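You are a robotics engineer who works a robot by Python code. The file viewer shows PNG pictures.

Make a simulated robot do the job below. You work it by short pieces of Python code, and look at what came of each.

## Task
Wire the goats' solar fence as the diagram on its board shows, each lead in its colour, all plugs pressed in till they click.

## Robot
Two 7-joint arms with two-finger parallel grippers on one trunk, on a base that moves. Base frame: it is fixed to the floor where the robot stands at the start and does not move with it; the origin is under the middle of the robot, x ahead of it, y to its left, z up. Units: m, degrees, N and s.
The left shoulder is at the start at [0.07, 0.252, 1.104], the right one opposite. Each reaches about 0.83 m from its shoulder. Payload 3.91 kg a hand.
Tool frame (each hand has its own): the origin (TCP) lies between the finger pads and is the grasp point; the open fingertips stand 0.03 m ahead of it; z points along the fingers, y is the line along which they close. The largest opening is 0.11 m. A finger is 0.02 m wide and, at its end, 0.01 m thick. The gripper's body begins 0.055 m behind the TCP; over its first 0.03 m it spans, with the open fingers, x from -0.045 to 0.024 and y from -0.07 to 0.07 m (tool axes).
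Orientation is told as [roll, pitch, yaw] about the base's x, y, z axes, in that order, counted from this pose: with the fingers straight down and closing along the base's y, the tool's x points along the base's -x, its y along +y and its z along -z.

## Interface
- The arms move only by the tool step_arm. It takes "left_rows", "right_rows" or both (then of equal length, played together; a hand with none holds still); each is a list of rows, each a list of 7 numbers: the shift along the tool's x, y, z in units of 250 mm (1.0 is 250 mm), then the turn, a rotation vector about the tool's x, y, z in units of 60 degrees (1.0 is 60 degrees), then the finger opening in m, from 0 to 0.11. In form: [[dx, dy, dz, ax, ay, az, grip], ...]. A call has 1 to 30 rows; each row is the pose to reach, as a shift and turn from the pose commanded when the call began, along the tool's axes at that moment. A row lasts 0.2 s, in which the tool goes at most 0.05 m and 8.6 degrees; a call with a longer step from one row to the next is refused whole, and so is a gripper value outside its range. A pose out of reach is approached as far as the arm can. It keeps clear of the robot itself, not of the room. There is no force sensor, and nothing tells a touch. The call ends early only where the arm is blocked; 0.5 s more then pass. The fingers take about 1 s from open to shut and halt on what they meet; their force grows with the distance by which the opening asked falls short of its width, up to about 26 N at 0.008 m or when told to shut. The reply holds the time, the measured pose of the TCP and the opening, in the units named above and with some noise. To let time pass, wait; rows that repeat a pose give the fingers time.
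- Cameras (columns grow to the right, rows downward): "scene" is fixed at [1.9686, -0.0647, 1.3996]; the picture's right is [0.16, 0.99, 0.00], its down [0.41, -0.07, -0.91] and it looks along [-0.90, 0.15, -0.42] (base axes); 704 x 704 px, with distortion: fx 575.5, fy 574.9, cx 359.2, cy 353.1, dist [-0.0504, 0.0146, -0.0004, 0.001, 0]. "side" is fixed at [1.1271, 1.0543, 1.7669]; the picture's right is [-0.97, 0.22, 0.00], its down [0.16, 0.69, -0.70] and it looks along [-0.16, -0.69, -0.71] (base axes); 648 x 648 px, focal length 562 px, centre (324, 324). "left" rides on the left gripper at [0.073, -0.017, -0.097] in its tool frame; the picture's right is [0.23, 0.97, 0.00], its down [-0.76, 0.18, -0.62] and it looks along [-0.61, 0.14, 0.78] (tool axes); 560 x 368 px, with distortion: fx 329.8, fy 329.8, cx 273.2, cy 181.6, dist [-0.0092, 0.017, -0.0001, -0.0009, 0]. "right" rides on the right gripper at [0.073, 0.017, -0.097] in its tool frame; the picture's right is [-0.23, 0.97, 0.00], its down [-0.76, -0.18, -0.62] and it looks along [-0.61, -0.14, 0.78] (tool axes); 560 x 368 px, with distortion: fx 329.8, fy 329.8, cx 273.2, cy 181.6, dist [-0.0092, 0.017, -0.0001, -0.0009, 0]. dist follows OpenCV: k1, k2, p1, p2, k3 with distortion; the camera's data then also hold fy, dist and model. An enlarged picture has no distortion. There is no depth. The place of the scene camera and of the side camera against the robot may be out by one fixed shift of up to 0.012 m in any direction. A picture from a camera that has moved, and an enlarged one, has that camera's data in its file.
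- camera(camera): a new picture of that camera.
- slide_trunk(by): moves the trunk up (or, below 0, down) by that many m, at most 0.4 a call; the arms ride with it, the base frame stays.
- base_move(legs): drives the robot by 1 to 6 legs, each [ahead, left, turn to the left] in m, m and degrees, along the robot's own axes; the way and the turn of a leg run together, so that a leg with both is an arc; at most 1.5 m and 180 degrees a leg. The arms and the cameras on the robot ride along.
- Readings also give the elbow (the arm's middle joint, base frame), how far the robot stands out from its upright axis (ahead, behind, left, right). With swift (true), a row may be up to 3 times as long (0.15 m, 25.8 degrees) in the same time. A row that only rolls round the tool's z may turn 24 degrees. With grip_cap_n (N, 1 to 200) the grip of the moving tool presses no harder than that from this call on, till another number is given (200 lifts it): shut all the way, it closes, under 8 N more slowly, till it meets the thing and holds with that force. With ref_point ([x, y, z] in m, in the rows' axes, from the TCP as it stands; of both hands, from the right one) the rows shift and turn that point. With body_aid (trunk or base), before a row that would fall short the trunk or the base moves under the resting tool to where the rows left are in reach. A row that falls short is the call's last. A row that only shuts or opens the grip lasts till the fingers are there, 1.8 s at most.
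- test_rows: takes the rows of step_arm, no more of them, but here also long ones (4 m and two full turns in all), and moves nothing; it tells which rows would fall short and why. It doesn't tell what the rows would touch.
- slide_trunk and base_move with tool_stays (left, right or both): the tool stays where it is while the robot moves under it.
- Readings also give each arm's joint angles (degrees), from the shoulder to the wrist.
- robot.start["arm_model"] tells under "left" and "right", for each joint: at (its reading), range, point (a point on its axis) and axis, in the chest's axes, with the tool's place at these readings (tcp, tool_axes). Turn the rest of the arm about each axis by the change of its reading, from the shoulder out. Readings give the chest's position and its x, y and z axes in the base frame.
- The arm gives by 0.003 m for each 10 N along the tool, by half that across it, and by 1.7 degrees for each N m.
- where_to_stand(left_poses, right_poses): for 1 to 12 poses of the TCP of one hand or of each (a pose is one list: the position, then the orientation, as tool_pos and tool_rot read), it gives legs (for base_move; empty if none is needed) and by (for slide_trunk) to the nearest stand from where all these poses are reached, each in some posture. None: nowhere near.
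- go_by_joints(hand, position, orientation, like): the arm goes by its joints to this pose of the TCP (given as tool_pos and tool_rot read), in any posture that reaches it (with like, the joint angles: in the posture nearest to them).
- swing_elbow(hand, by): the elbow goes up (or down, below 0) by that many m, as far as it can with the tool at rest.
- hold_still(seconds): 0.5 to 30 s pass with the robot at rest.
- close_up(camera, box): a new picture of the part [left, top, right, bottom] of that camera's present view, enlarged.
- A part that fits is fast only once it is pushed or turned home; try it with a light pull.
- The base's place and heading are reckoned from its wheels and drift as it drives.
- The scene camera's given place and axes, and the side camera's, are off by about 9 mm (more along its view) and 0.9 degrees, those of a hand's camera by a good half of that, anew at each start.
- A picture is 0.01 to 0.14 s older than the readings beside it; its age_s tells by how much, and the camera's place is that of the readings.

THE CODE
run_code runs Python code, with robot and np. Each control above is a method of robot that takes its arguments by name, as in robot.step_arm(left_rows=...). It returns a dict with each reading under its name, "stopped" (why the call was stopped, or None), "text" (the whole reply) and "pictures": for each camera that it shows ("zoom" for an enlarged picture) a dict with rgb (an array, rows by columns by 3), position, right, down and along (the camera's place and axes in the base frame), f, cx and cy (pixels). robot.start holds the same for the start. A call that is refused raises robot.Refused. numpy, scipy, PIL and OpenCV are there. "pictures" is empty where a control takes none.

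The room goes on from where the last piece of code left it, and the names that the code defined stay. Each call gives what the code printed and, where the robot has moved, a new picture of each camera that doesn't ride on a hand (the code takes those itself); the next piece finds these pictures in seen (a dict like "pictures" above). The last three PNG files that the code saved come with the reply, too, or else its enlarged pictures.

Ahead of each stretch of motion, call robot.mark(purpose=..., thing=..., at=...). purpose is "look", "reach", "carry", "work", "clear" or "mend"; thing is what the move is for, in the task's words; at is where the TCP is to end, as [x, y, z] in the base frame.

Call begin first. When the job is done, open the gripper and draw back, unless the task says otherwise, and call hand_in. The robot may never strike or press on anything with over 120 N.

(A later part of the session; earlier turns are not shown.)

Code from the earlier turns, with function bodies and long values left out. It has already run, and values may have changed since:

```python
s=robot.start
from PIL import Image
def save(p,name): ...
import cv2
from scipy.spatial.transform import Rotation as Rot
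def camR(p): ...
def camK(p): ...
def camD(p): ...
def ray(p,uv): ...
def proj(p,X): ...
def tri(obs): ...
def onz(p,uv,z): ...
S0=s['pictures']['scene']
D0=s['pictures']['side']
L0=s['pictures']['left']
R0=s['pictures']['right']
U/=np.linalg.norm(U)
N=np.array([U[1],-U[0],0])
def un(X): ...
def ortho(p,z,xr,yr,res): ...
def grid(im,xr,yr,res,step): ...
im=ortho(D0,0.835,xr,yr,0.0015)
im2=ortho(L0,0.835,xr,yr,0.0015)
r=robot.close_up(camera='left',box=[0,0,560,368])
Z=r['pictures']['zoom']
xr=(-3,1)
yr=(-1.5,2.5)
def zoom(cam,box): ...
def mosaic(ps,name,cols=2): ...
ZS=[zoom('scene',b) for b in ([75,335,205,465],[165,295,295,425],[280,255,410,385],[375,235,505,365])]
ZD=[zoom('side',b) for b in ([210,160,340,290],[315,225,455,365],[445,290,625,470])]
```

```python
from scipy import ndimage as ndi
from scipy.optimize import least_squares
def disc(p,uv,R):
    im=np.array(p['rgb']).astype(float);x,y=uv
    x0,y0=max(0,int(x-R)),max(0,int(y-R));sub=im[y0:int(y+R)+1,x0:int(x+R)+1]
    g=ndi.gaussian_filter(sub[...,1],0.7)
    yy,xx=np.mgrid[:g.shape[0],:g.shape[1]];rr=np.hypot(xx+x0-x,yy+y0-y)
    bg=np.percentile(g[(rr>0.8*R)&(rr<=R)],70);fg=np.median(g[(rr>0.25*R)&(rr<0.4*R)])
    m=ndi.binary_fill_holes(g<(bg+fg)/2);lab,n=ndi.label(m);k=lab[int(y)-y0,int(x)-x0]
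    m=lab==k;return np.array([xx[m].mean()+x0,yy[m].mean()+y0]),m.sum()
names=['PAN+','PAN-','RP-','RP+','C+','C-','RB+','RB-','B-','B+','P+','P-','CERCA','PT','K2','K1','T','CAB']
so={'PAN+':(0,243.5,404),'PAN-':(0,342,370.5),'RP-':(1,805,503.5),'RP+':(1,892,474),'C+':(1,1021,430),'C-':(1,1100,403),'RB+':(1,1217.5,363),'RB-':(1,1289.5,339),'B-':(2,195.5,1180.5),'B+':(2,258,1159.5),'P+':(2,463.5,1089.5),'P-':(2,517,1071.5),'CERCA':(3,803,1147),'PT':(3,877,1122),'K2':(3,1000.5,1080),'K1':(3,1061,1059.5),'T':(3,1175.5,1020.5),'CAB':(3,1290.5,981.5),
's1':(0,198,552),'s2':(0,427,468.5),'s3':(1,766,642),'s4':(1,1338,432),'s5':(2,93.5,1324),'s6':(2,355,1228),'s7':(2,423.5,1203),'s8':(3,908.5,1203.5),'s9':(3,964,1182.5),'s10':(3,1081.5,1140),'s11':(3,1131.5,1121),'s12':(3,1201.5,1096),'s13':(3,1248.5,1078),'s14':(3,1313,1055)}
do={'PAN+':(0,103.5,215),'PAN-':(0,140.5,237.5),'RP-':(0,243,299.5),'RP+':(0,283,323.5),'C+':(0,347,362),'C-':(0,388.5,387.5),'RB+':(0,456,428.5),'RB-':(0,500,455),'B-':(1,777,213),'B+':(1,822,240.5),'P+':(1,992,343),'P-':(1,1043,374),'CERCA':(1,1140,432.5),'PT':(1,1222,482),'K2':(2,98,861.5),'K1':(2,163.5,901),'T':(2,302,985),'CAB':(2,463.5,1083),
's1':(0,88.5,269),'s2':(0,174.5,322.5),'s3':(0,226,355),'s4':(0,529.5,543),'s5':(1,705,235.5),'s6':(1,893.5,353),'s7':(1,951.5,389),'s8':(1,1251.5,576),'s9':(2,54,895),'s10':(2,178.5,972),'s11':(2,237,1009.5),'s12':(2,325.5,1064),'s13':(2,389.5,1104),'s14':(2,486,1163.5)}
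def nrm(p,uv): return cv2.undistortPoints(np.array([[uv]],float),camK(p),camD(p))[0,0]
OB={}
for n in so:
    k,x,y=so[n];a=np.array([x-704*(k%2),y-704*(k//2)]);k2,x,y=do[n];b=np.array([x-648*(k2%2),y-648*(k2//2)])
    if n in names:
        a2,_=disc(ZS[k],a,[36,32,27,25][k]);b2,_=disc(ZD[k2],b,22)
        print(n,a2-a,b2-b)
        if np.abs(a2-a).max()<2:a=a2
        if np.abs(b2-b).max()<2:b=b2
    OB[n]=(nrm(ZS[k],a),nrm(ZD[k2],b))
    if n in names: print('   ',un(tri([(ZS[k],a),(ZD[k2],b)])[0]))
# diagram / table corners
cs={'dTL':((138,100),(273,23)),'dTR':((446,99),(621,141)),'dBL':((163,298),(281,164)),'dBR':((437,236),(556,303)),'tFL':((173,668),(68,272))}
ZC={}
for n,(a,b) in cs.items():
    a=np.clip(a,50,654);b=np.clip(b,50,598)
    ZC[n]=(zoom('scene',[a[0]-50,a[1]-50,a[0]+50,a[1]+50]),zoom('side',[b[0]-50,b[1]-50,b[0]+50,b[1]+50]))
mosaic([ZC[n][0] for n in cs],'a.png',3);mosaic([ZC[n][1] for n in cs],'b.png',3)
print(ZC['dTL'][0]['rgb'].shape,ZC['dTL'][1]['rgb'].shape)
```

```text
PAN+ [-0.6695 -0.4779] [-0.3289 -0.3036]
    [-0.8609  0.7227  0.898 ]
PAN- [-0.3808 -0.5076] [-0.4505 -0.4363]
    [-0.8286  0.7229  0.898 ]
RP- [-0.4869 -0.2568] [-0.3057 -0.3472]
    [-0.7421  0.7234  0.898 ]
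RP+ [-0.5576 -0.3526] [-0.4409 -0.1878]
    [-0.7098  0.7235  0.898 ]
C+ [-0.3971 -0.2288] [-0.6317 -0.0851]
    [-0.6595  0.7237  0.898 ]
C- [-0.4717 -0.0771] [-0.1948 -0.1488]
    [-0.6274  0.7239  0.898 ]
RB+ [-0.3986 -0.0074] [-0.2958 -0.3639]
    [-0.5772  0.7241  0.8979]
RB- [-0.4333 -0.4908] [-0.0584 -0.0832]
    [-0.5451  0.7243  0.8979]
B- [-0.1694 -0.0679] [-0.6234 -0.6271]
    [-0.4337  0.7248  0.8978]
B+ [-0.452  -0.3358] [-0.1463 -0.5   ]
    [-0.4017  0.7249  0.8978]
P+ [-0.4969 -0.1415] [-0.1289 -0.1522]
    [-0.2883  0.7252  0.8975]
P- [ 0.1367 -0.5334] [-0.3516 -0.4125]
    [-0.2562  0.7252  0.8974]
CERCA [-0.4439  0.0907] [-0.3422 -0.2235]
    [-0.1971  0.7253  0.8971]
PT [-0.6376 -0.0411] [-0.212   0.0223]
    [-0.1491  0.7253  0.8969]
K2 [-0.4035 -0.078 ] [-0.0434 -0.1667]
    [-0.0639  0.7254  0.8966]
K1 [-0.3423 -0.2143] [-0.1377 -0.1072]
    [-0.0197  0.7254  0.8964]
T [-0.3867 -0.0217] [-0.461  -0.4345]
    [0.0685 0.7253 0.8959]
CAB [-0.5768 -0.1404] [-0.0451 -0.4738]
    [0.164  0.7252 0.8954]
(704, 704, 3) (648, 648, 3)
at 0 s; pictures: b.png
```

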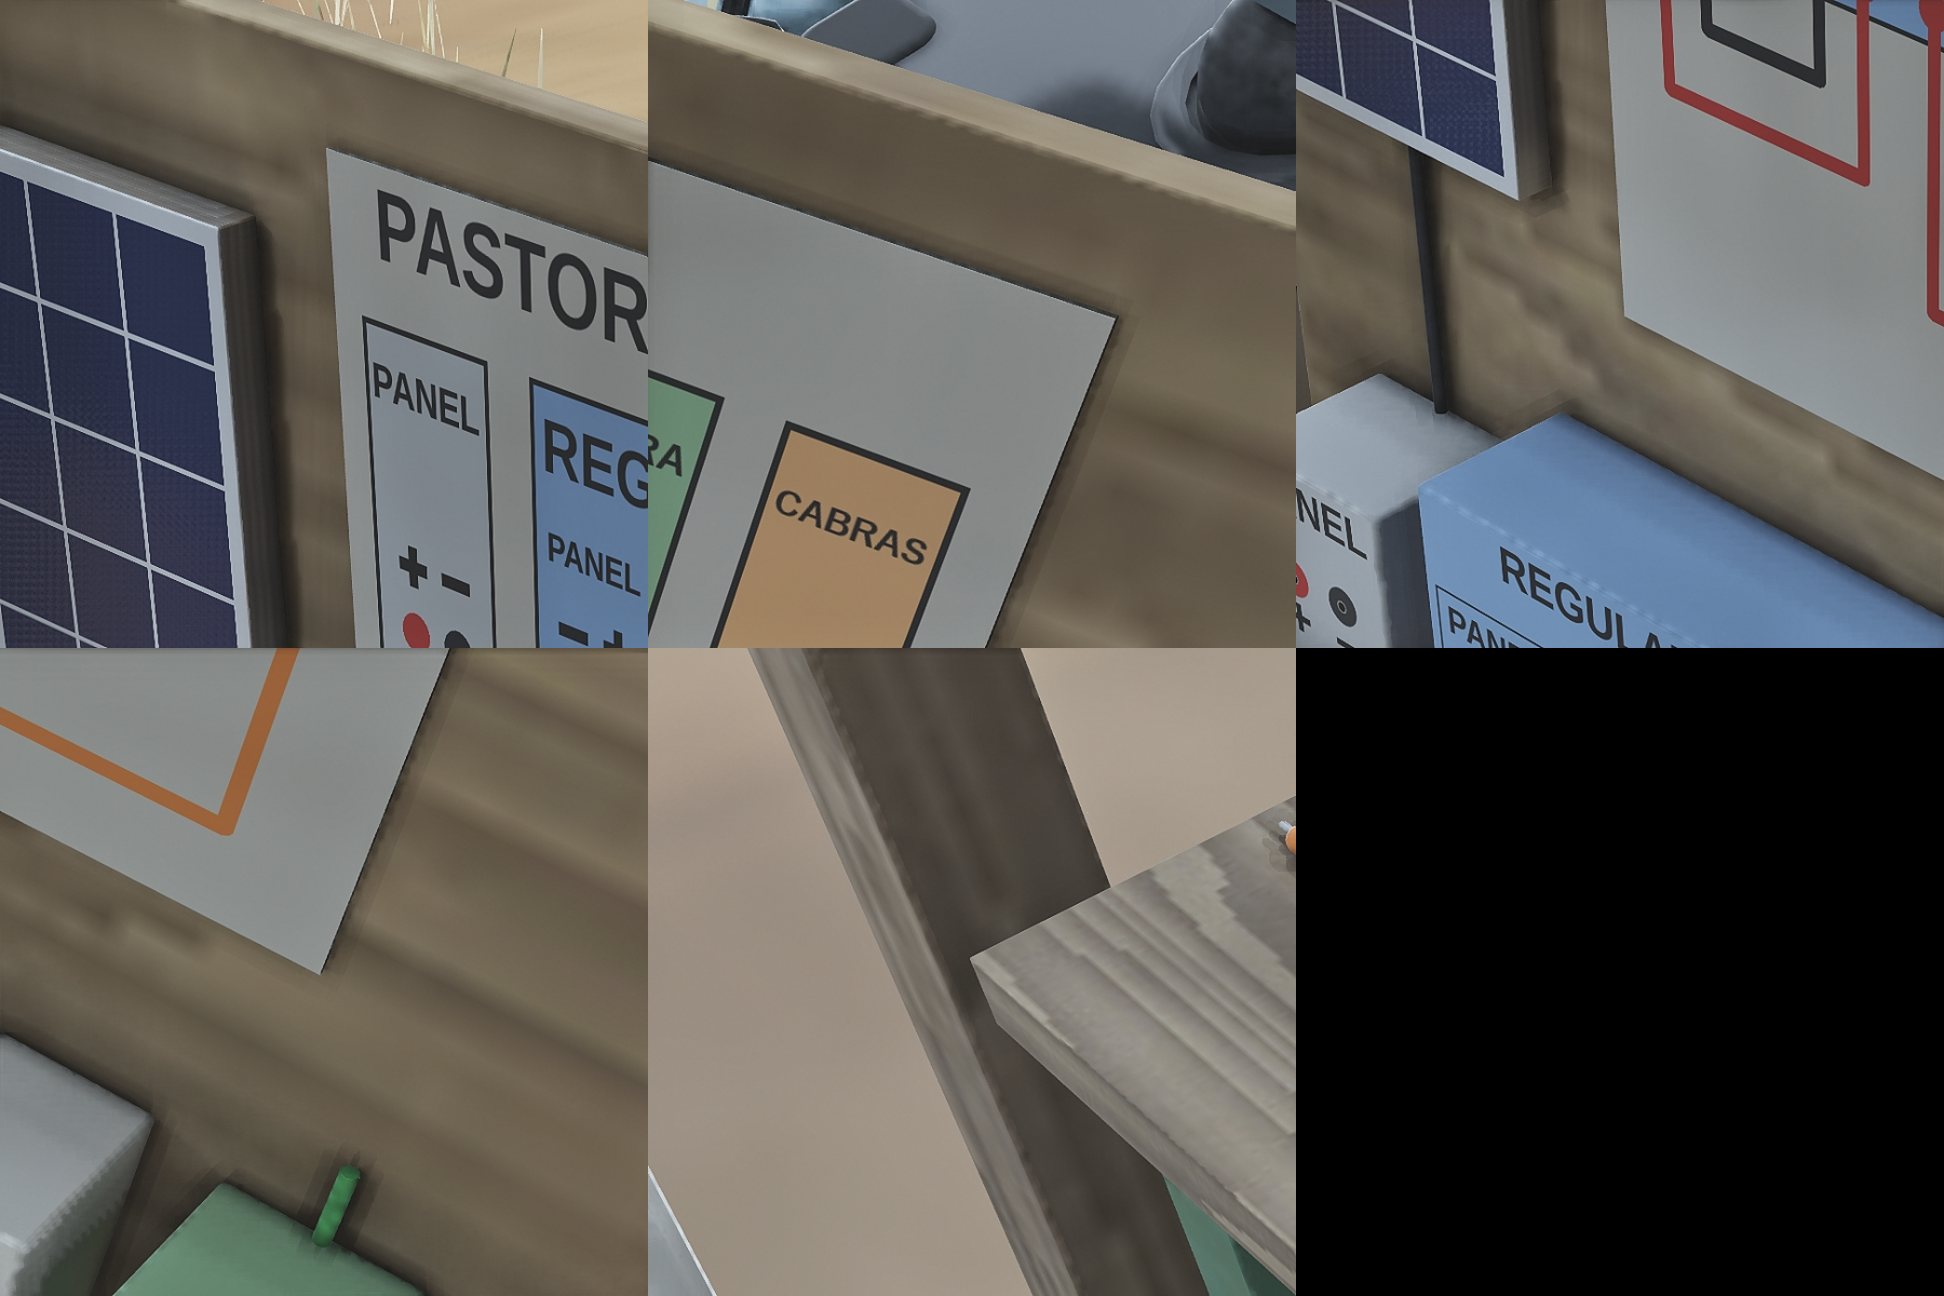

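View /workdir/runs/start0/a.png

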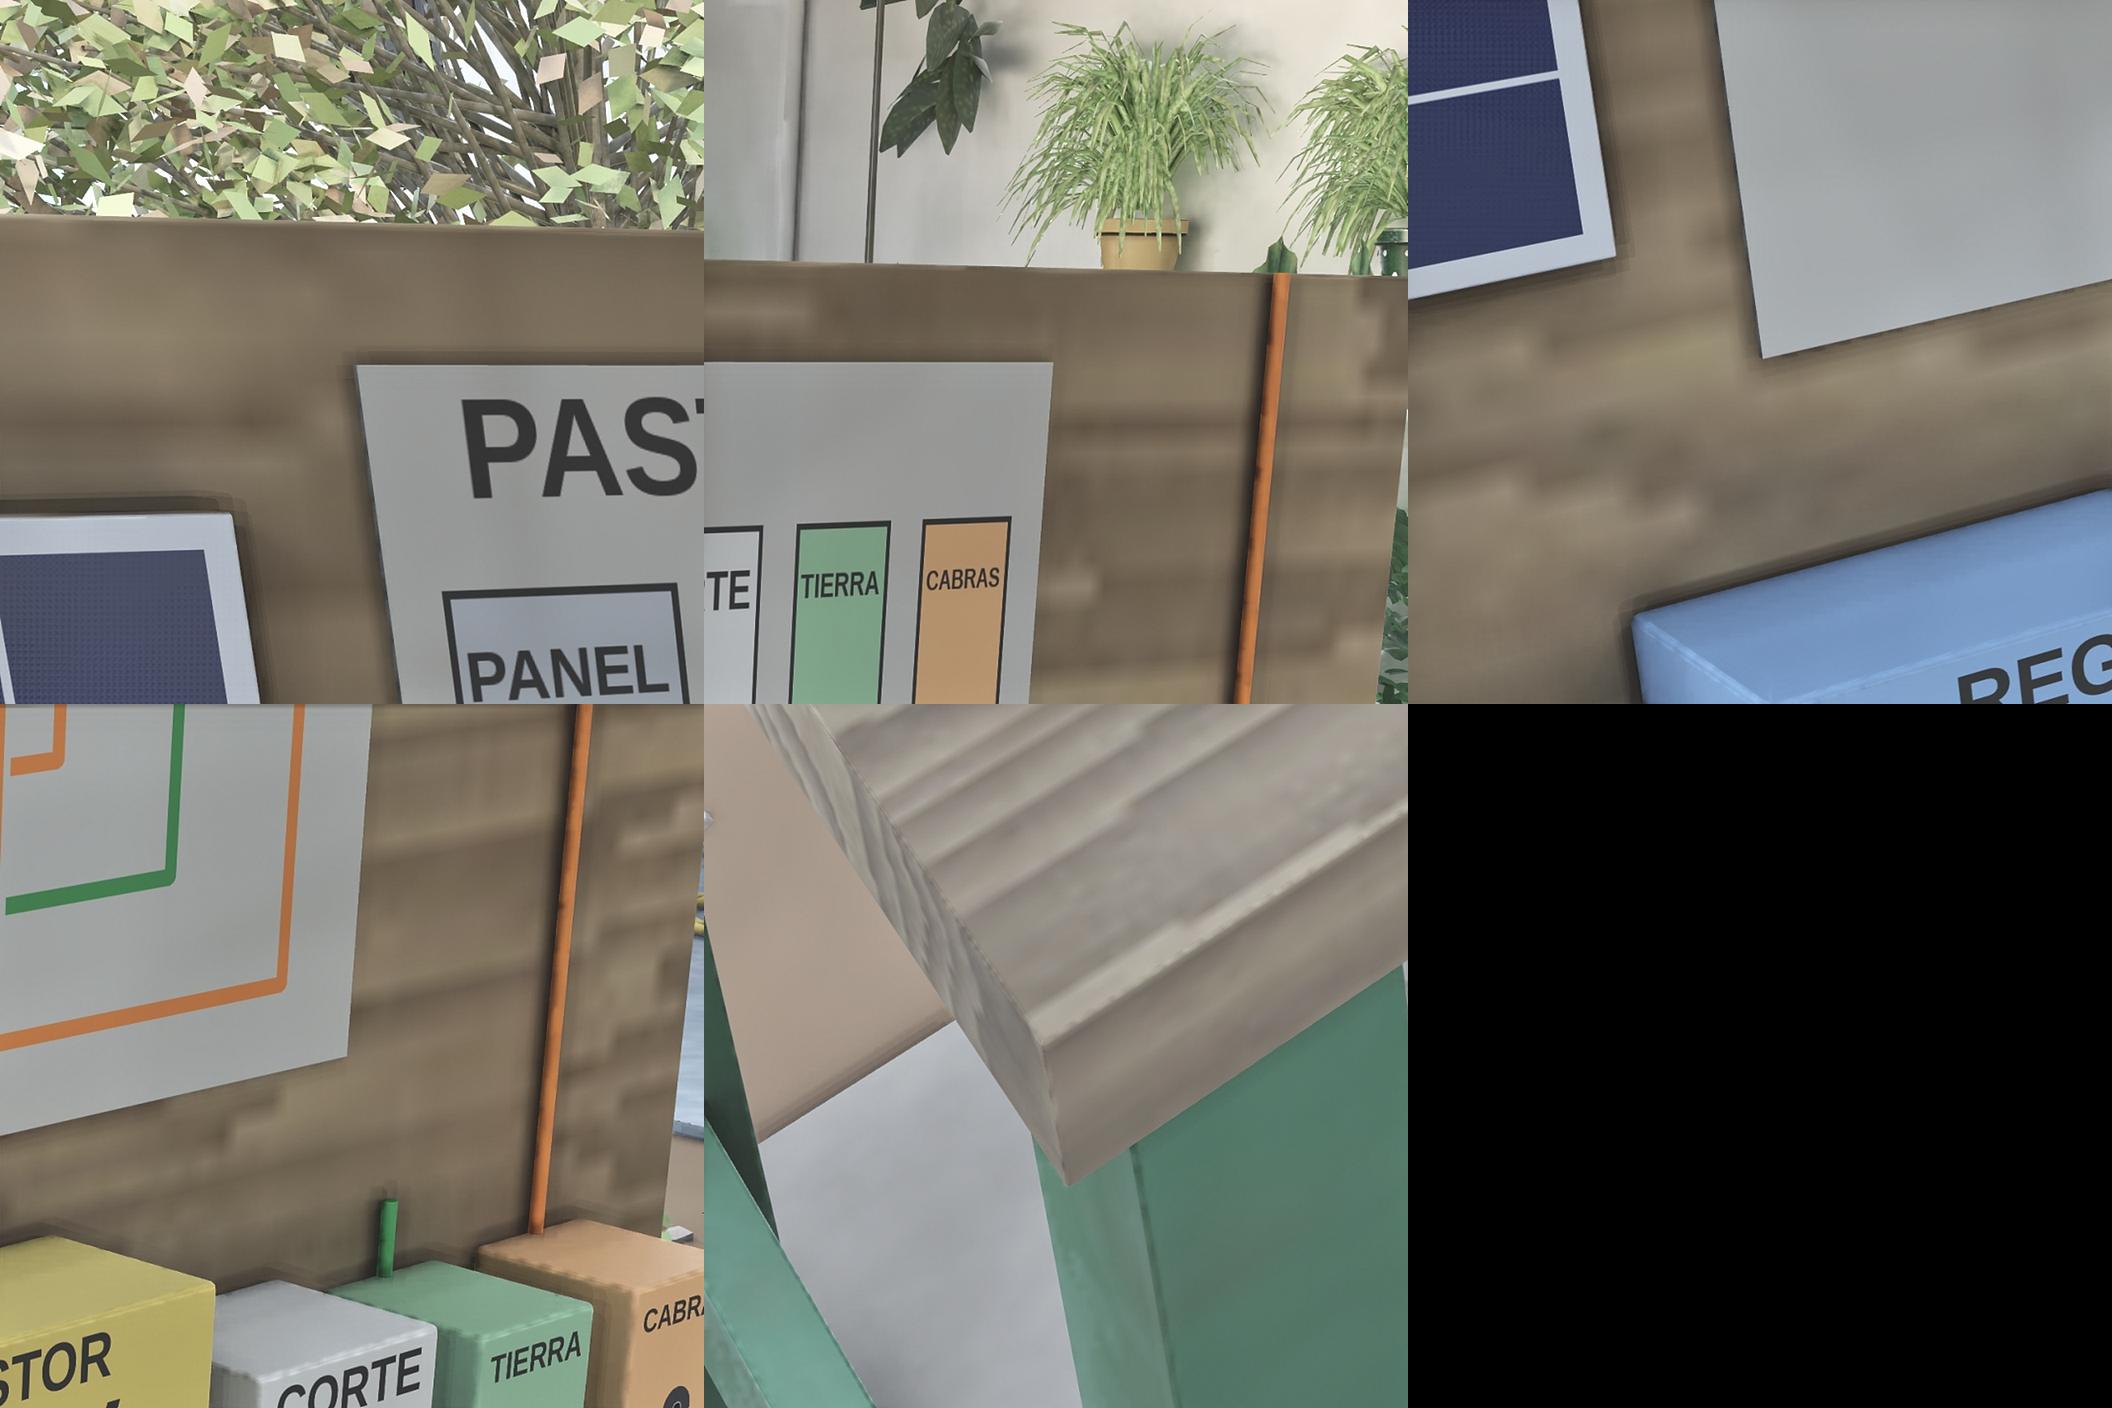

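```python
cc={'dTL':((358,365),(327,148)),'dTR':((1053,362),(1116,317)),'dBL':((1763,358),(1625,316)),'dBR':((347,1056),(320,974)),'tFL':((1043,1045),(971,958))}
for k,n in enumerate(cs):
    a=np.array(cc[n][0])-np.array([704*(k%3),704*(k//3)])-0.5;b=np.array(cc[n][1])-np.array([648*(k%3),648*(k//3)])-0.5
    OB[n]=(nrm(ZC[n][0],a),nrm(ZC[n][1],b))
def W(u,n,z): return u*U+n*N+np.array([0,0,z])
plug0={'Al':(-0.925,0.778),'Ar':(-0.435,0.80),'Bl':(-0.625,0.83),'Br':(-0.135,0.828),'Cl':(-0.578,0.868),'Cr':(-0.08,0.867),'Dl':(-0.52,0.918),'Dr':(-0.025,0.92),'El':(-0.725,0.975),'Er':(-0.23,0.968),'Fl':(-0.95,1.037),'Fr':(-0.455,1.038),'Gl':(-0.25,1.055),'Gr':(0.25,1.056),'Hl':(-0.385,1.12),'Hr':(0.11,1.119)}
ZP={};ca=[];cb=[]
for n,(u,nn) in plug0.items():
    b=proj(D0,W(u,nn,0.835))[0]
    X=W(u,nn,0.835);o,d=ray(D0,b);X=o+d*(0.843-o[2])/d[2]
    a=proj(S0,X+np.array([0,0,-0.0]))[0]
    za=zoom('scene',[a[0]-45,a[1]-45,a[0]+45,a[1]+45]);bb=np.clip(b,45,603);zb=zoom('side',[bb[0]-45,bb[1]-45,bb[0]+45,bb[1]+45])
    ZP[n]=(za,zb)
def crop(p,c,h):
    x0=int(c[0]-h);y0=int(c[1]-h);q=dict(p);im=np.array(p['rgb']);im=np.pad(im,((2*h,2*h),(2*h,2*h),(0,0)))
    q['rgb']=im[y0+2*h:y0+4*h,x0+2*h:x0+4*h];q['cx']=p['cx']-x0;q['cy']=p['cy']-y0;return q
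CA=[crop(ZP[n][0],(352,352),200) for n in plug0];CB=[crop(ZP[n][1],(324,324),200) for n in plug0]
mosaic(CA,'a.png',4);mosaic(CB,'b.png',4)
```

```text
at 0 s; pictures: a.png, b.png
```

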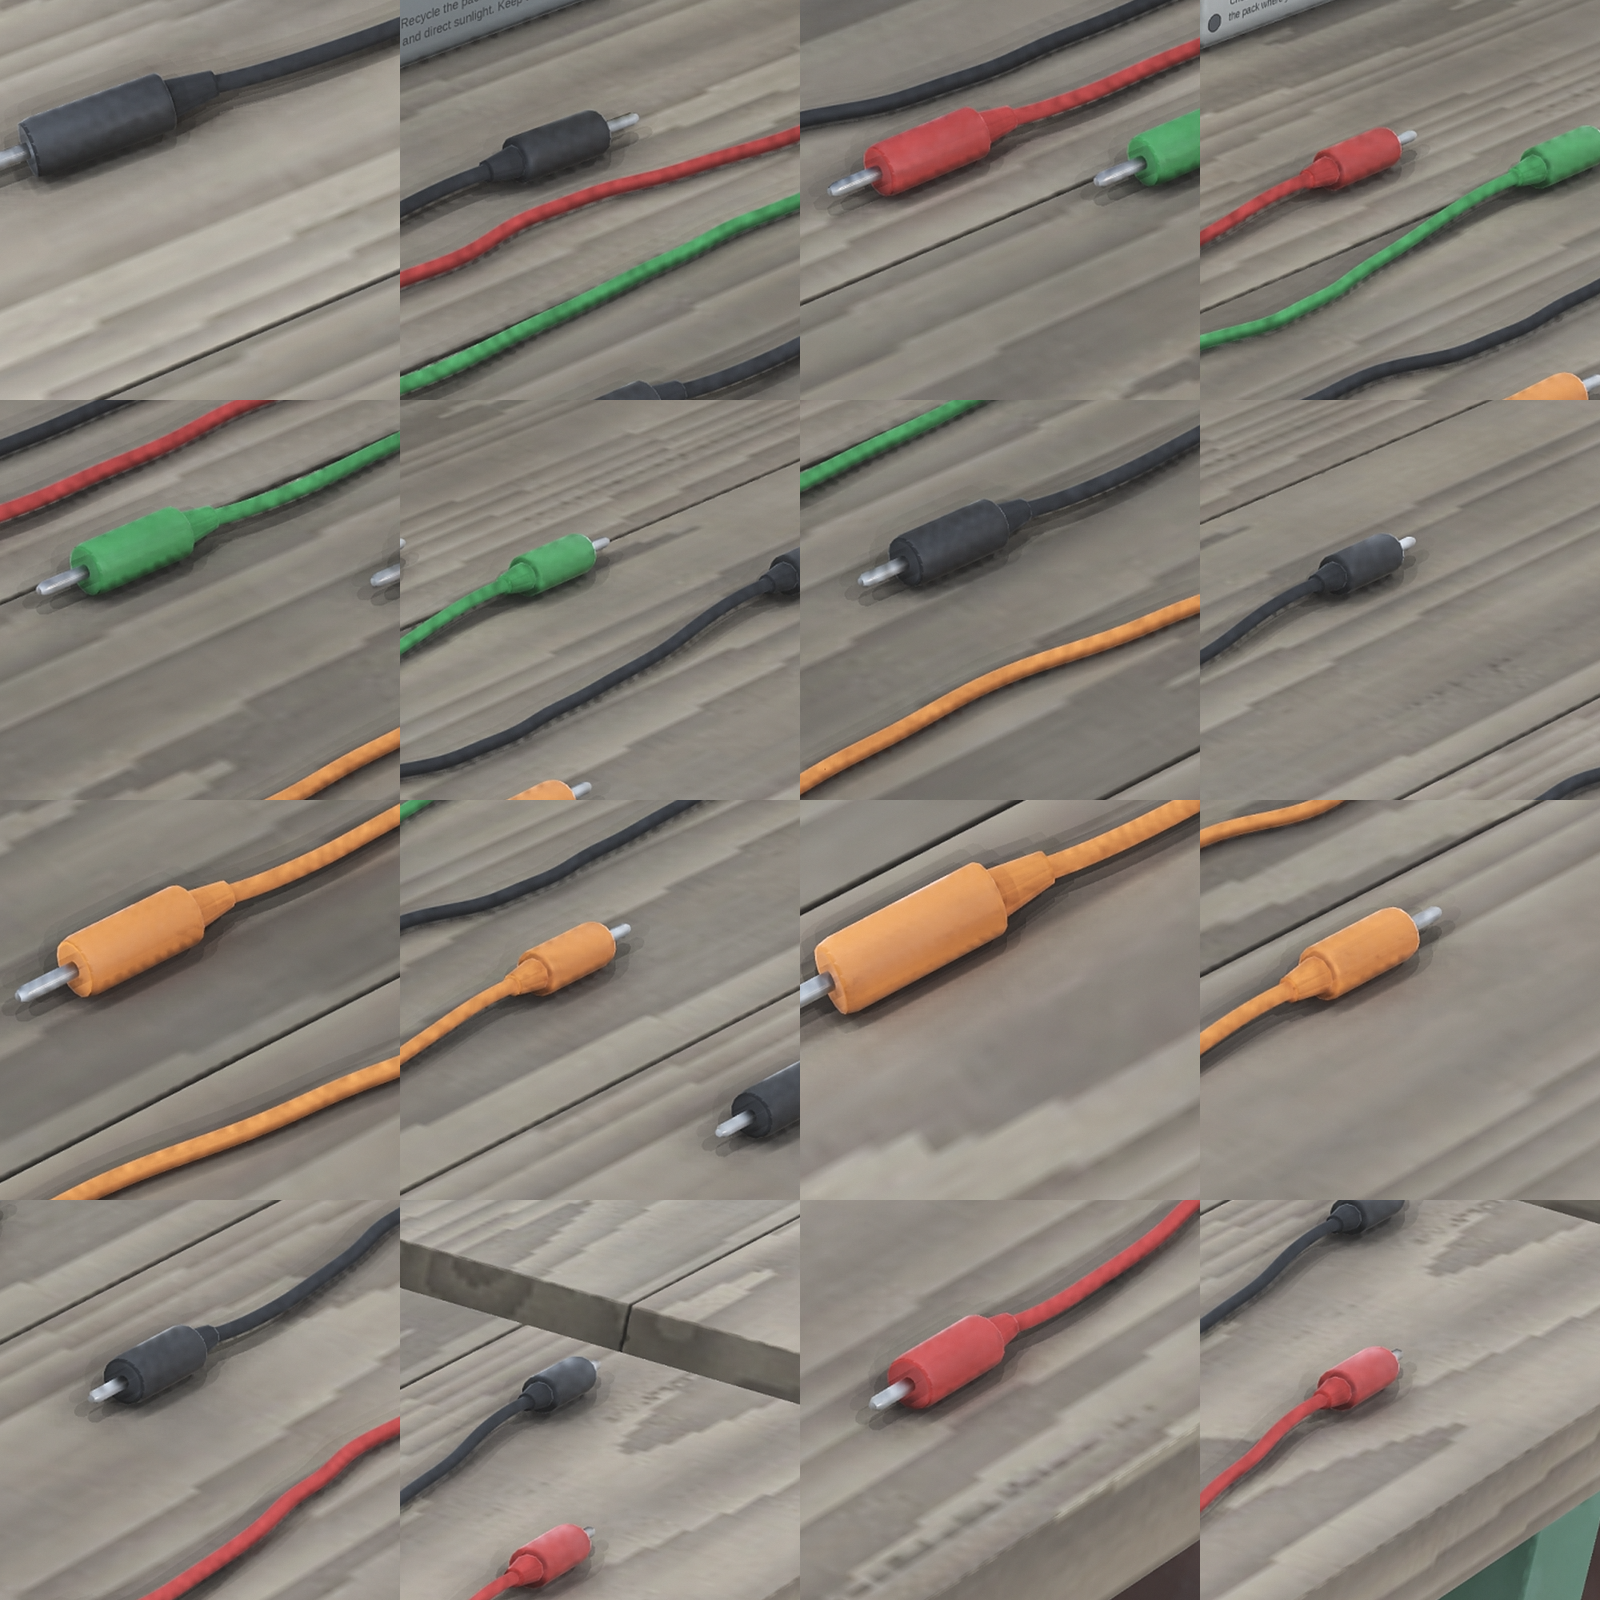

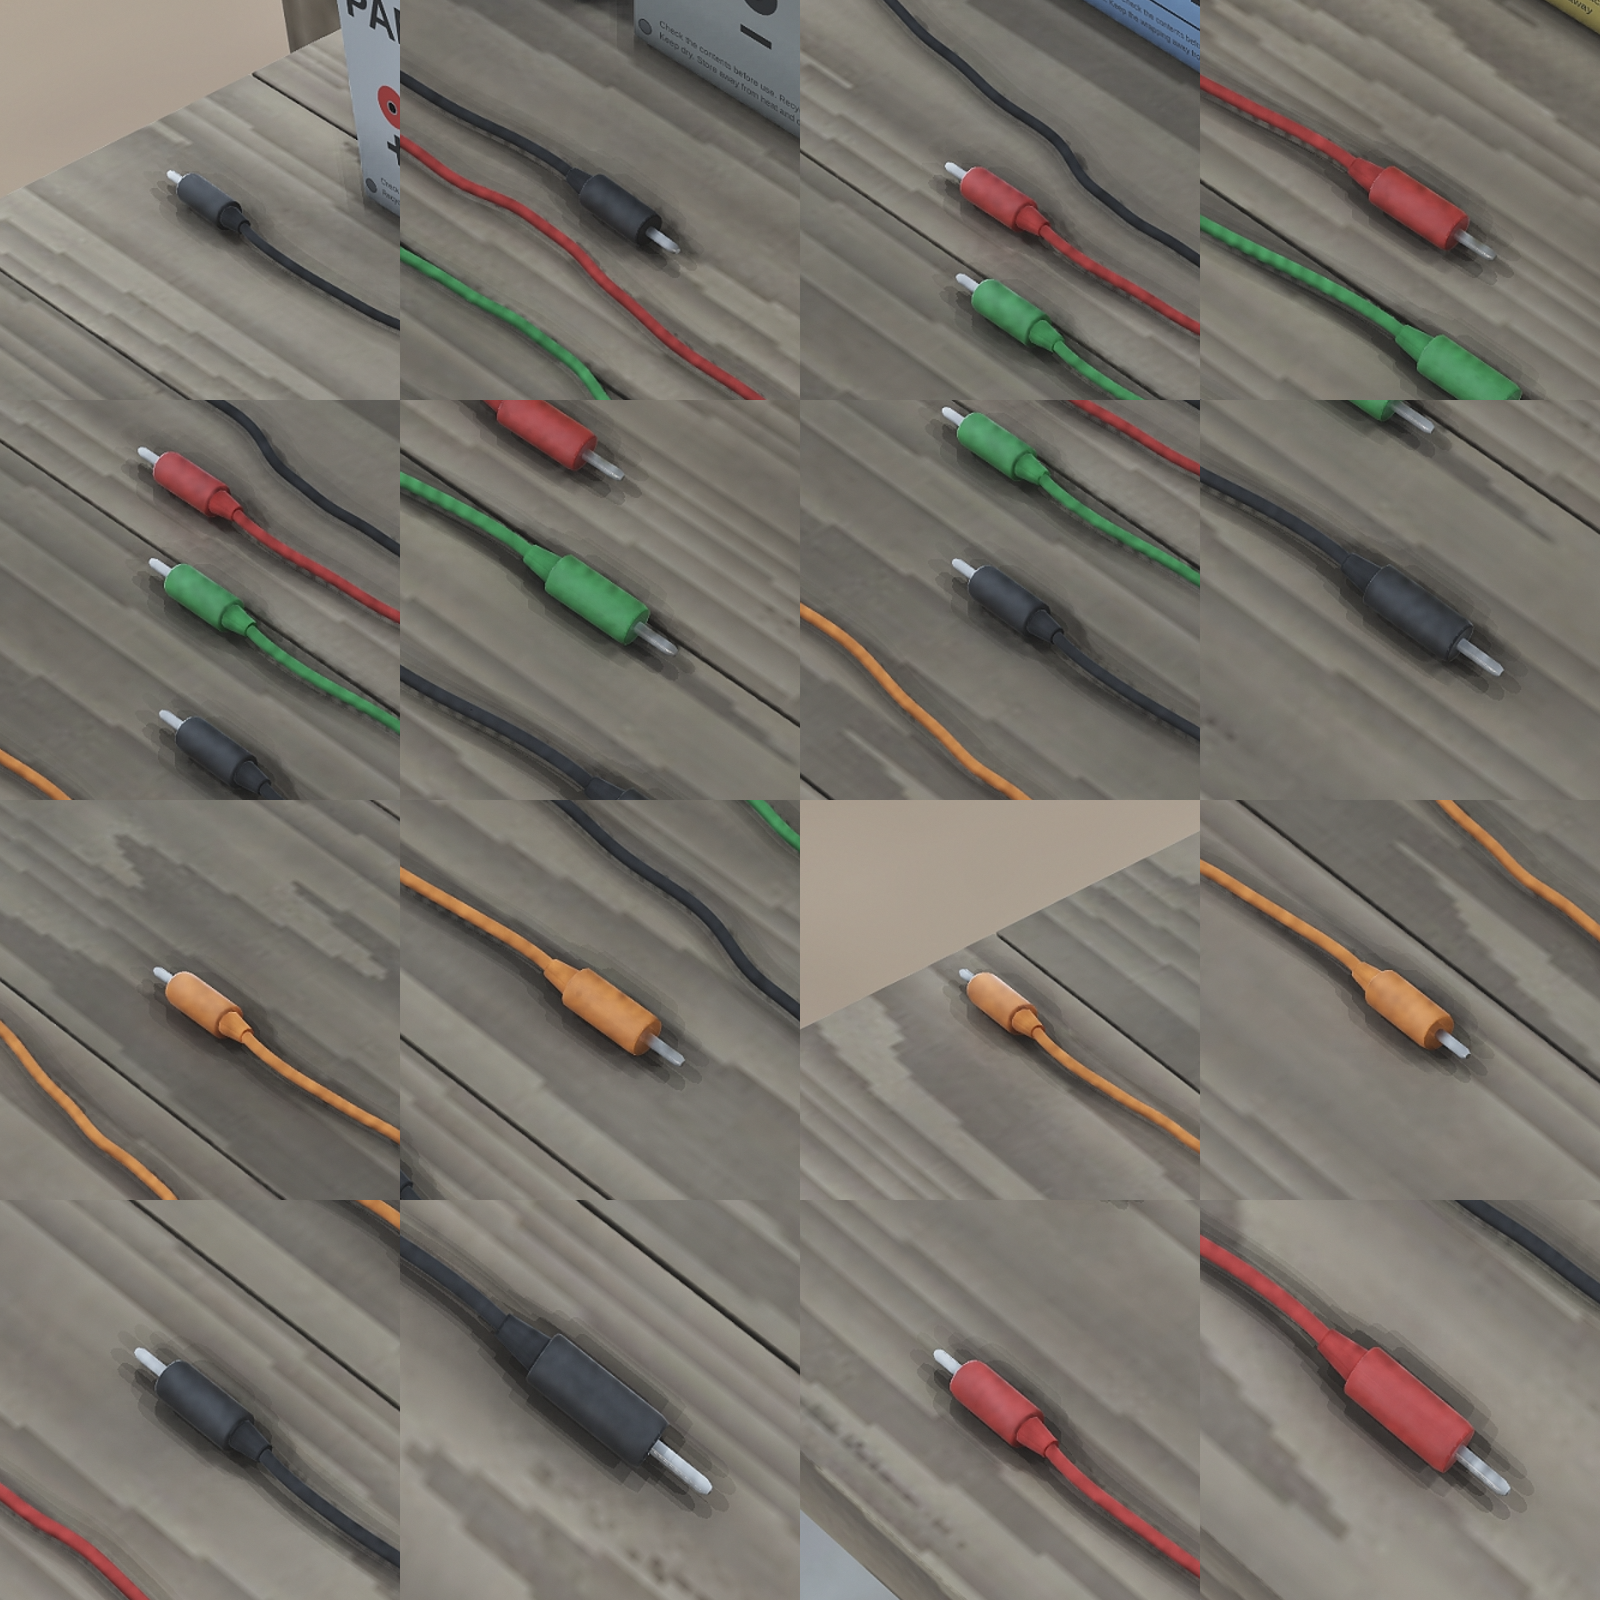

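```python
ts={'Ar':(636,118),'Bl':(830,192),'Br':(1415,134),'Cl':(39,591),'Cr':(607,541),'Dl':(861,582),'Dr':(1413,540),'El':(18,997),'Er':(628,928),'Fr':(1438,911),'Gl':(92,1396),'Hl':(873,1403)}
td={'Al':(170,174),'Ar':(677,249),'Bl':(948,166),'Br':(1494,255),'Cl':(152,562),'Cr':(674,650),'Dl':(955,562),'Dr':(1501,670),'El':(156,971),'Er':(682,1060),'Fl':(962,973),'Fr':(1467,1053),'Gl':(138,1352),'Gr':(709,1489),'Hl':(937,1353),'Hr':(1507,1490)}
tl={'Al':(245,229),'Ar':(572,177),'Bl':(1044,228),'Br':(1354,164),'Cl':(250,628),'Cr':(530,551),'Dl':(1058,635),'Dr':(1347,560),'El':(247,1035),'Er':(550,965),'Fl':(1037,1031),'Fr':(1358,969),'Gl':(265,1453),'Gr':(503,1322),'Hl':(1051,1452),'Hr':(1324,1336)}
pl=list(plug0)
for n in ts:
    k=pl.index(n);OB[n]=(nrm(CA[k],np.array(ts[n])%400-0.5),nrm(CB[k],np.array(td[n])%400-0.5))
def orth(R):
    u,_,v=np.linalg.svd(R);return u@v
RS0,RD0=orth(camR(S0)),orth(camR(D0))
scr=['s%d'%i for i in range(1,15)];tips=list(ts)
def unpack(x):
    RS=RS0@Rot.from_rotvec(x[0:3]).as_matrix().T;pS=S0['position']+x[3:6]
    RD=RD0@Rot.from_rotvec(x[6:9]).as_matrix().T;pD=D0['position']+x[9:12]
    yaw,nf,zs,zsc,uL,uR,zB,zT,nD,zt=x[12:22];P={}
    for i,n in enumerate(names):P[n]=(x[25+i],nf,zs)
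    for i,n in enumerate(scr):P[n]=(x[43+i],nf,zsc)
    for i,n in enumerate(tips):P[n]=(x[57+2*i],x[58+2*i],zt)
    P.update(dTL=(uL,nD,zT),dTR=(uR,nD,zT),dBL=(uL,nD,zB),dBR=(uR,nD,zB),tFL=tuple(x[22:25]))
    return RS,pS,RD,pD,yaw,P
def res(x):
    RS,pS,RD,pD,yaw,P=unpack(x);n_=np.array([np.cos(yaw),np.sin(yaw),0]);u_=np.array([-n_[1],n_[0],0]);r=[]
    for n,q in P.items():
        X=q[0]*u_+q[1]*n_+np.array([0,0,q[2]]);w=575/0.08 if n in names else 575/0.2
        for R,p,o in((RS,pS,OB[n][0]),(RD,pD,OB[n][1])):
            c=R@(X-p);r+=list((c[:2]/c[2]-o)*w)
    r+=list(x[0:3]/0.009)+list(x[3:6]/0.008)+list(x[6:9]/0.009)+list(x[9:12]/0.008)
    return np.array(r)
x0=np.r_[np.zeros(12),np.arctan2(N[1],N[0]),0.724,0.897,0.85,-0.72,0.04,1.045,1.377,0.65,0.845,-0.99,1.17,0.835,np.linspace(-0.86,0.16,18),np.linspace(-0.86,0.16,14),np.array([plug0[n] for n in tips]).ravel()]
sol=least_squares(res,x0);x=sol.x;print(np.sqrt(np.mean(sol.fun**2)),np.abs(sol.fun).max());print(x[:25],np.degrees(x[12]))
RS,pS,RD,pD,yawT,PM=unpack(x)
N=np.array([np.cos(yawT),np.sin(yawT),0]);U=np.array([-N[1],N[0],0])
for n in PM:print(n,np.array(PM[n]))
def fix(p,cam):
    q=dict(p);R,pp=(RS,pS) if cam=='scene' else (RD,pD);q['position']=pp;q['right'],q['down'],q['along']=R;return q
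PL={}
for k,n in enumerate(pl):
    c=fix(CB[k],'side');a=un(onz(c,np.array(td[n])%400-0.5,x[21]));b=un(onz(c,np.array(tl[n])%400-0.5,x[21]));PL[n]=(a,b)
    print(n,a,b,np.linalg.norm(a-b),np.degrees(np.arctan2(a[1]-b[1],a[0]-b[0])))
```

```text
0.39899045755184204 1.5996963735428975
[ 0.0144 -0.0058 -0.0031 -0.0009  0.0008 -0.0043 -0.0036  0.0001  0.0035  0.0009 -0.0008  0.0043  0.5804  0.7353  0.9011  0.855  -0.7229  0.0358  1.0463
  1.3756  0.6575  0.8528 -0.9925  1.1739  0.8451] 33.25570631487888
PAN+ [-0.859   0.7353  0.9011]
PAN- [-0.8271  0.7353  0.9011]
RP- [-0.7413  0.7353  0.9011]
RP+ [-0.7092  0.7353  0.9011]
C+ [-0.6593  0.7353  0.9011]
C- [-0.6273  0.7353  0.9011]
RB+ [-0.5774  0.7353  0.9011]
RB- [-0.5454  0.7353  0.9011]
B- [-0.4346  0.7353  0.9011]
B+ [-0.4027  0.7353  0.9011]
P+ [-0.2897  0.7353  0.9011]
P- [-0.2578  0.7353  0.9011]
CERCA [-0.1989  0.7353  0.9011]
PT [-0.151   0.7353  0.9011]
K2 [-0.0661  0.7353  0.9011]
K1 [-0.0221  0.7353  0.9011]
T [0.0657 0.7353 0.9011]
CAB [0.1607 0.7353 0.9011]
s1 [-0.8808  0.7353  0.855 ]
s2 [-0.8049  0.7353  0.855 ]
s3 [-0.7609  0.7353  0.855 ]
s4 [-0.5253  0.7353  0.855 ]
s5 [-0.4862  0.7353  0.855 ]
s6 [-0.3505  0.7353  0.855 ]
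s7 [-0.3116  0.7353  0.855 ]
s8 [-0.1258  0.7353  0.855 ]
s9 [-0.0872  0.7353  0.855 ]
s10 [-0.0009  0.7353  0.855 ]
s11 [0.0379 0.7353 0.855 ]
s12 [0.0939 0.7353 0.855 ]
s13 [0.1329 0.7353 0.855 ]
s14 [0.1889 0.7353 0.855 ]
Ar [-0.4017  0.8086  0.8528]
Bl [-0.6534  0.8385  0.8528]
Br [-0.1055  0.8328  0.8528]
Cl [-0.6045  0.8758  0.8528]
Cr [-0.057   0.8737  0.8528]
Dl [-0.5435  0.9241  0.8528]
Dr [0.0042 0.9259 0.8528]
El [-0.7478  0.9828  0.8528]
Er [-0.2001  0.9745  0.8528]
Fr [-0.4232  1.0446  0.8528]
Gl [-0.276   1.0606  0.8528]
Hl [-0.4116  1.1263  0.8528]
dTL [-0.7229  0.6575  1.3756]
dTR [0.0358 0.6575 1.3756]
dBL [-0.7229  0.6575  1.0463]
dBR [0.0358 0.6575 1.0463]
tFL [-0.9925  1.1739  0.8451]
Al [-0.9483  0.7842  0.8528] [-0.8962  0.787   0.8528] 0.05212444552072677 -176.92331221327245
Ar [-0.4021  0.8081  0.8528] [-0.4519  0.807   0.8528] 0.049815774998234114 1.2580338227993164
Bl [-0.6528  0.8388  0.8528] [-0.6025  0.8379  0.8528] 0.05034955346364146 178.98010971628753
Br [-0.1059  0.8323  0.8528] [-0.1569  0.8331  0.8528] 0.05102997555726114 -0.889485590354821
Cl [-0.6039  0.876   0.8528] [-0.5538  0.8754  0.8528] 0.05009756217779166 179.34009438280987
Cr [-0.0573  0.8732  0.8528] [-0.108   0.8733  0.8528] 0.050684080156367835 -0.07917060964080189
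Dl [-0.5431  0.9243  0.8528] [-0.4923  0.924   0.8528] 0.05081136299166649 179.68866216728551
Dr [0.0041 0.9256 0.8528] [-0.0469  0.9257  0.8528] 0.050972584747594064 -0.16630726611444274
El [-0.747   0.9832  0.8528] [-0.6964  0.9818  0.8528] 0.05059285730323493 178.3882378445808
Er [-0.2004  0.9739  0.8528] [-0.2516  0.9748  0.8528] 0.051199192204107465 -1.0792645632040023
Fl [-0.9699  1.0455  0.8528] [-0.9199  1.045   0.8528] 0.050053800265303046 179.44415249205056
Fr [-0.4237  1.0441  0.8528] [-0.4745  1.0448  0.8528] 0.050861463404398684 -0.736269154585612
Gl [-0.2758  1.061   0.8528] [-0.2251  1.0607  0.8528] 0.05077641242805451 179.6787752374793
Gr [0.2716 1.0603 0.8528] [0.2203 1.06   0.8528] 0.05124052485426896 0.2905805863454537
Hl [-0.4114  1.1266  0.8528] [-0.3594  1.127   0.8528] 0.05200237836442302 -179.5988102068609
Hr [0.136  1.1221 0.8528] [0.0844 1.1224 0.8528] 0.051655439633607615 -0.36632119337831354
at 0 s; pictures: none, as the robot has not moved
```

```python
RT0=np.diag([-1.,1,-1])
def rpy2R(r): return Rot.from_euler('xyz',r,degrees=True).as_matrix()@RT0
def R2rpy(R): return Rot.from_matrix(R@RT0.T).as_euler('xyz',degrees=True)
def pose(r,h): return np.array(r[h+'_tool_pos'],float),rpy2R(r[h+'_tool_rot'])
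AM=s['arm_model']
def fk(h,q,full=False):
    m=AM[h];R=np.eye(3);t=np.zeros(3);pts=[];axs=[]
    for i in range(7):
        a=np.array(m['axis'][i]);a=a/np.linalg.norm(a);p=np.array(m['point'][i])
        pts.append(R@p+t);axs.append(R@a)
        Ri=Rot.from_rotvec(a*np.radians(q[i]-m['at'][i])).as_matrix()
        t=R@(p-Ri@p)+t;R=R@Ri
    P=R@np.array(m['tcp'])+t;Rt=R@orth(np.array(m['tool_axes']).T)
    return (P,Rt,np.array(pts),np.array(axs)) if full else (P,Rt)
Cp=np.array(s['chest position']);CR=np.array(s['chest axes']).T
for h in('left','right'):
    P,R,pts,_=fk(h,s[h+'_joint angles'],True);print(Cp+CR@P,R2rpy(CR@R));print(Cp+pts@CR.T)
    p,Rt=pose(s,h);c=s['pictures'][h];print('cam in tool',Rt.T@(c['position']-p),camR(c)@Rt)
ims=[]
for h in('left','right'):
    z=zoom(h,[0,0,560,368]);p,Rt=pose(s,h)
    boxes=[[100,60,220,160],[360,120,480,220]] if h=='left' else [[90,110,210,210],[380,50,500,150]]
    for b in boxes:
        z=zoom(h,b);im=np.array(z['rgb']).astype(np.uint8).copy()
        for sy in(-1,1):
            for xx in(-0.01,0.01):
                for yy in(0.055,0.065):
                    uv=proj(z,p+Rt@np.array([xx,sy*yy,0.03]))[0];cv2.circle(im,(int(uv[0]),int(uv[1])),3,(255,0,0) if yy<0.06 else (255,255,0),-1)
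                    uv2=proj(z,p+Rt@np.array([xx,sy*yy,0.0]))[0];cv2.line(im,(int(uv[0]),int(uv[1])),(int(uv2[0]),int(uv2[1])),(255,255,255),1)
        ims.append(im)
mosaic(ims,'a.png')
```

```text
[0.5363 0.2297 1.0188] [-0.0299  0.1141 -0.0175]
[[0.0705 0.1819 1.1035]
 [0.0705 0.2519 1.1035]
 [0.1483 0.3137 1.0928]
 [0.3476 0.4373 1.0804]
 [0.4249 0.3823 1.1201]
 [0.5368 0.2298 1.2089]
 [0.5366 0.2297 1.1539]]
cam in tool [ 0.0738 -0.0172 -0.0964] [[ 0.2297  0.9732  0.0009]
 [-0.7613  0.1802 -0.623 ]
 [-0.6064  0.1425  0.7823]]
[ 0.3437 -0.1256  1.0673] [-0.0801 -0.0141  0.0169]
[[ 0.0705 -0.1821  1.1035]
 [ 0.0705 -0.2521  1.1035]
 [ 0.1565 -0.3027  1.1029]
 [ 0.3702 -0.3991  1.1174]
 [ 0.381  -0.3107  1.1686]
 [ 0.3436 -0.1253  1.2573]
 [ 0.3436 -0.1253  1.2022]]
cam in tool [ 0.0714  0.0178 -0.0979] [[-0.2279  0.9737  0.0012]
 [-0.761  -0.1774 -0.6241]
 [-0.6073 -0.1432  0.7814]]
at 0 s; pictures: a.png
```

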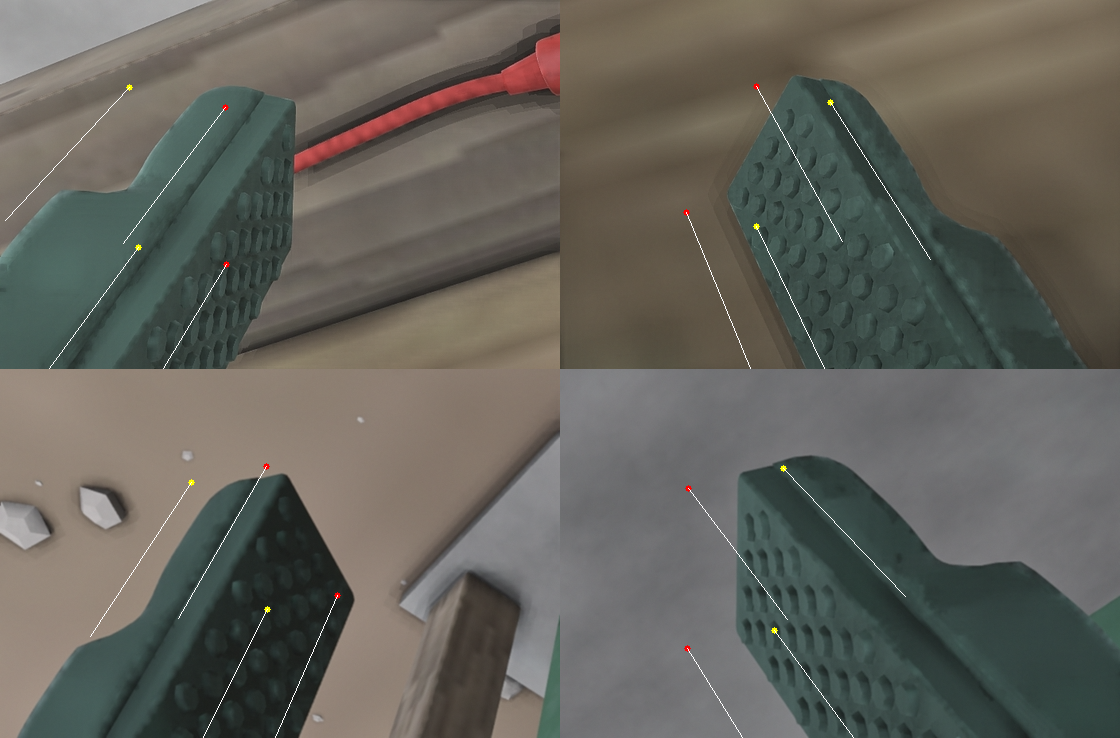

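```python
rs=[robot.camera(camera='left') for i in range(6)]
for r in rs: print(r.get('left_tool_pos'),r['pictures']['left']['position'],r['pictures']['left']['along'],r['time'] if 'time' in r else None)
print(rs[0].keys())
FO=[] # finger obs: hand, opening, sx, sy, normalised
for h,boxes,pts in (('left',[[100,60,220,160],[360,120,480,220]],[[(295,101),(292,246)],[(235,74),(168,190)]]),('right',[[90,110,210,210],[380,50,500,150]],[[(286,106),(353,230)],[(179,104),(178,268)]])):
    for b,pp,sy in zip(boxes,pts,(-1,1)):
        z=zoom(h,b)
        for uv,sx in zip(pp,(1,-1)): FO.append((h,0.11,sx,sy,nrm(z,np.array(uv)-0.5)))
MN={'left':(np.array([0.073,-0.017,-0.097]),orth(np.array([[0.2287,0.9735,0],[-0.7610,0.1788,-0.6236],[-0.6071,0.1426,0.7817]]))),
    'right':(np.array([0.073,0.017,-0.097]),orth(np.array([[-0.2287,0.9735,0],[-0.7610,-0.1788,-0.6236],[-0.6071,-0.1426,0.7817]])))}
def mount(h,d): return MN[h][0]+d[3:6], MN[h][1]@Rot.from_rotvec(d[:3]).as_matrix().T
def fres(x):
    r=[]
    for h,w,sx,sy,o in FO:
        d=x[:6] if h=='left' else x[6:12];p,R=mount(h,d);c=R@(np.array([sx*x[12],sy*w/2,0.03])-p);r+=list((c[:2]/c[2]-o)*330/0.6)
    return np.r_[r,x[0:3]/0.005,x[3:6]/0.004,x[6:9]/0.005,x[9:12]/0.004,(x[12]-0.01)/0.002]
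so_=least_squares(fres,np.r_[np.zeros(12),0.01]);print(so_.x,so_.fun)
def grasp_R(a,th,up=np.array([0,0,1.])):
    a=np.array(a,float);a/=np.linalg.norm(a);up=up-a*(up@a);up/=np.linalg.norm(up);t=np.radians(th)
    z=np.sin(t)*a-np.cos(t)*up;x=-np.cos(t)*a-np.sin(t)*up;return np.array([x,np.cross(z,x),z]).T
def ik(h,P,R,q0,w=0.0):
    rg=np.array(AM[h]['range']);q0=np.clip(q0,rg[:,0]+0.01,rg[:,1]-0.01)
    def f(q):
        p,r=fk(h,q);return np.r_[(p-P)*1000,Rot.from_matrix(r@R.T).as_rotvec()*200,(q-q0)*0.003]
    o=least_squares(f,q0,bounds=(rg[:,0],rg[:,1]),max_nfev=60);return o.x,np.linalg.norm(o.fun[:6])
for ahead in (0.42,0.47,0.52):
  for h,sg in(('left',1),('right',-1)):
    a=np.array([np.cos(np.radians(65)),sg*np.sin(np.radians(65)),0]);R=grasp_R(a,20);P=np.array([ahead,sg*0.245,0.88])
    q,e=ik(h,CR.T@(P-Cp),CR.T@R,np.array(s[h+'_joint angles']));print(h,ahead,q.round(0),round(e,2),Cp+CR@fk(h,q,True)[2][3])
```

```text
None [0.4632 0.2134 1.1161] [ 0.6066  0.1414 -0.7823] None
None [0.4632 0.2134 1.1161] [ 0.6066  0.1414 -0.7823] None
None [0.4632 0.2134 1.1161] [ 0.6066  0.1414 -0.7823] None
None [0.4632 0.2134 1.1161] [ 0.6066  0.1414 -0.7823] None
None [0.4632 0.2134 1.1161] [ 0.6066  0.1414 -0.7823] None
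None [0.4632 0.2134 1.1161] [ 0.6066  0.1414 -0.7823] None
dict_keys(['stopped', 'text', 'taken', 'pictures'])
[ 0.0014 -0.0013  0.0009 -0.     -0.0063 -0.0037 -0.0031  0.0009  0.0095 -0.0039 -0.0032  0.0031  0.0095] [ 0.247  -0.2839 -0.2841  0.3548  0.0513 -0.5813 -0.1523  0.5967 -0.6066 -0.8387  0.3763 -0.0397  0.5681  1.6668 -0.4048 -0.9451  0.2845 -0.2657  0.178
 -0.0112 -1.5846 -0.931  -0.6117  0.1702  1.8983 -0.9659 -0.8121  0.782  -0.2418]
left 0.42 [  96.   47.  -73.  129.   65. -115.  139.] 0.0 [0.3006 0.4775 1.0148]
right 0.42 [ 100.   48.  -77.  129. -114.  113.  -40.] 0.0 [ 0.3028 -0.4797  1.0269]
left 0.47 [  95.   44.  -69.  118.   61. -115.  130.] 0.0 [0.3122 0.4607 1.0051]
right 0.47 [ 104.   45.  -80.  118. -114.  108.  -46.] 0.0 [ 0.318 -0.468  1.042]
left 0.52 [  94.   38.  -64.  107.   55. -115.  121.] 0.0 [0.3258 0.4378 0.9942]
right 0.52 [ 105.   41.  -79.  107. -116.  107.  -54.] 0.0 [ 0.3328 -0.4496  1.0414]
at 0 s; pictures: 072_zoom.png, 073_zoom.png, 074_zoom.png
```

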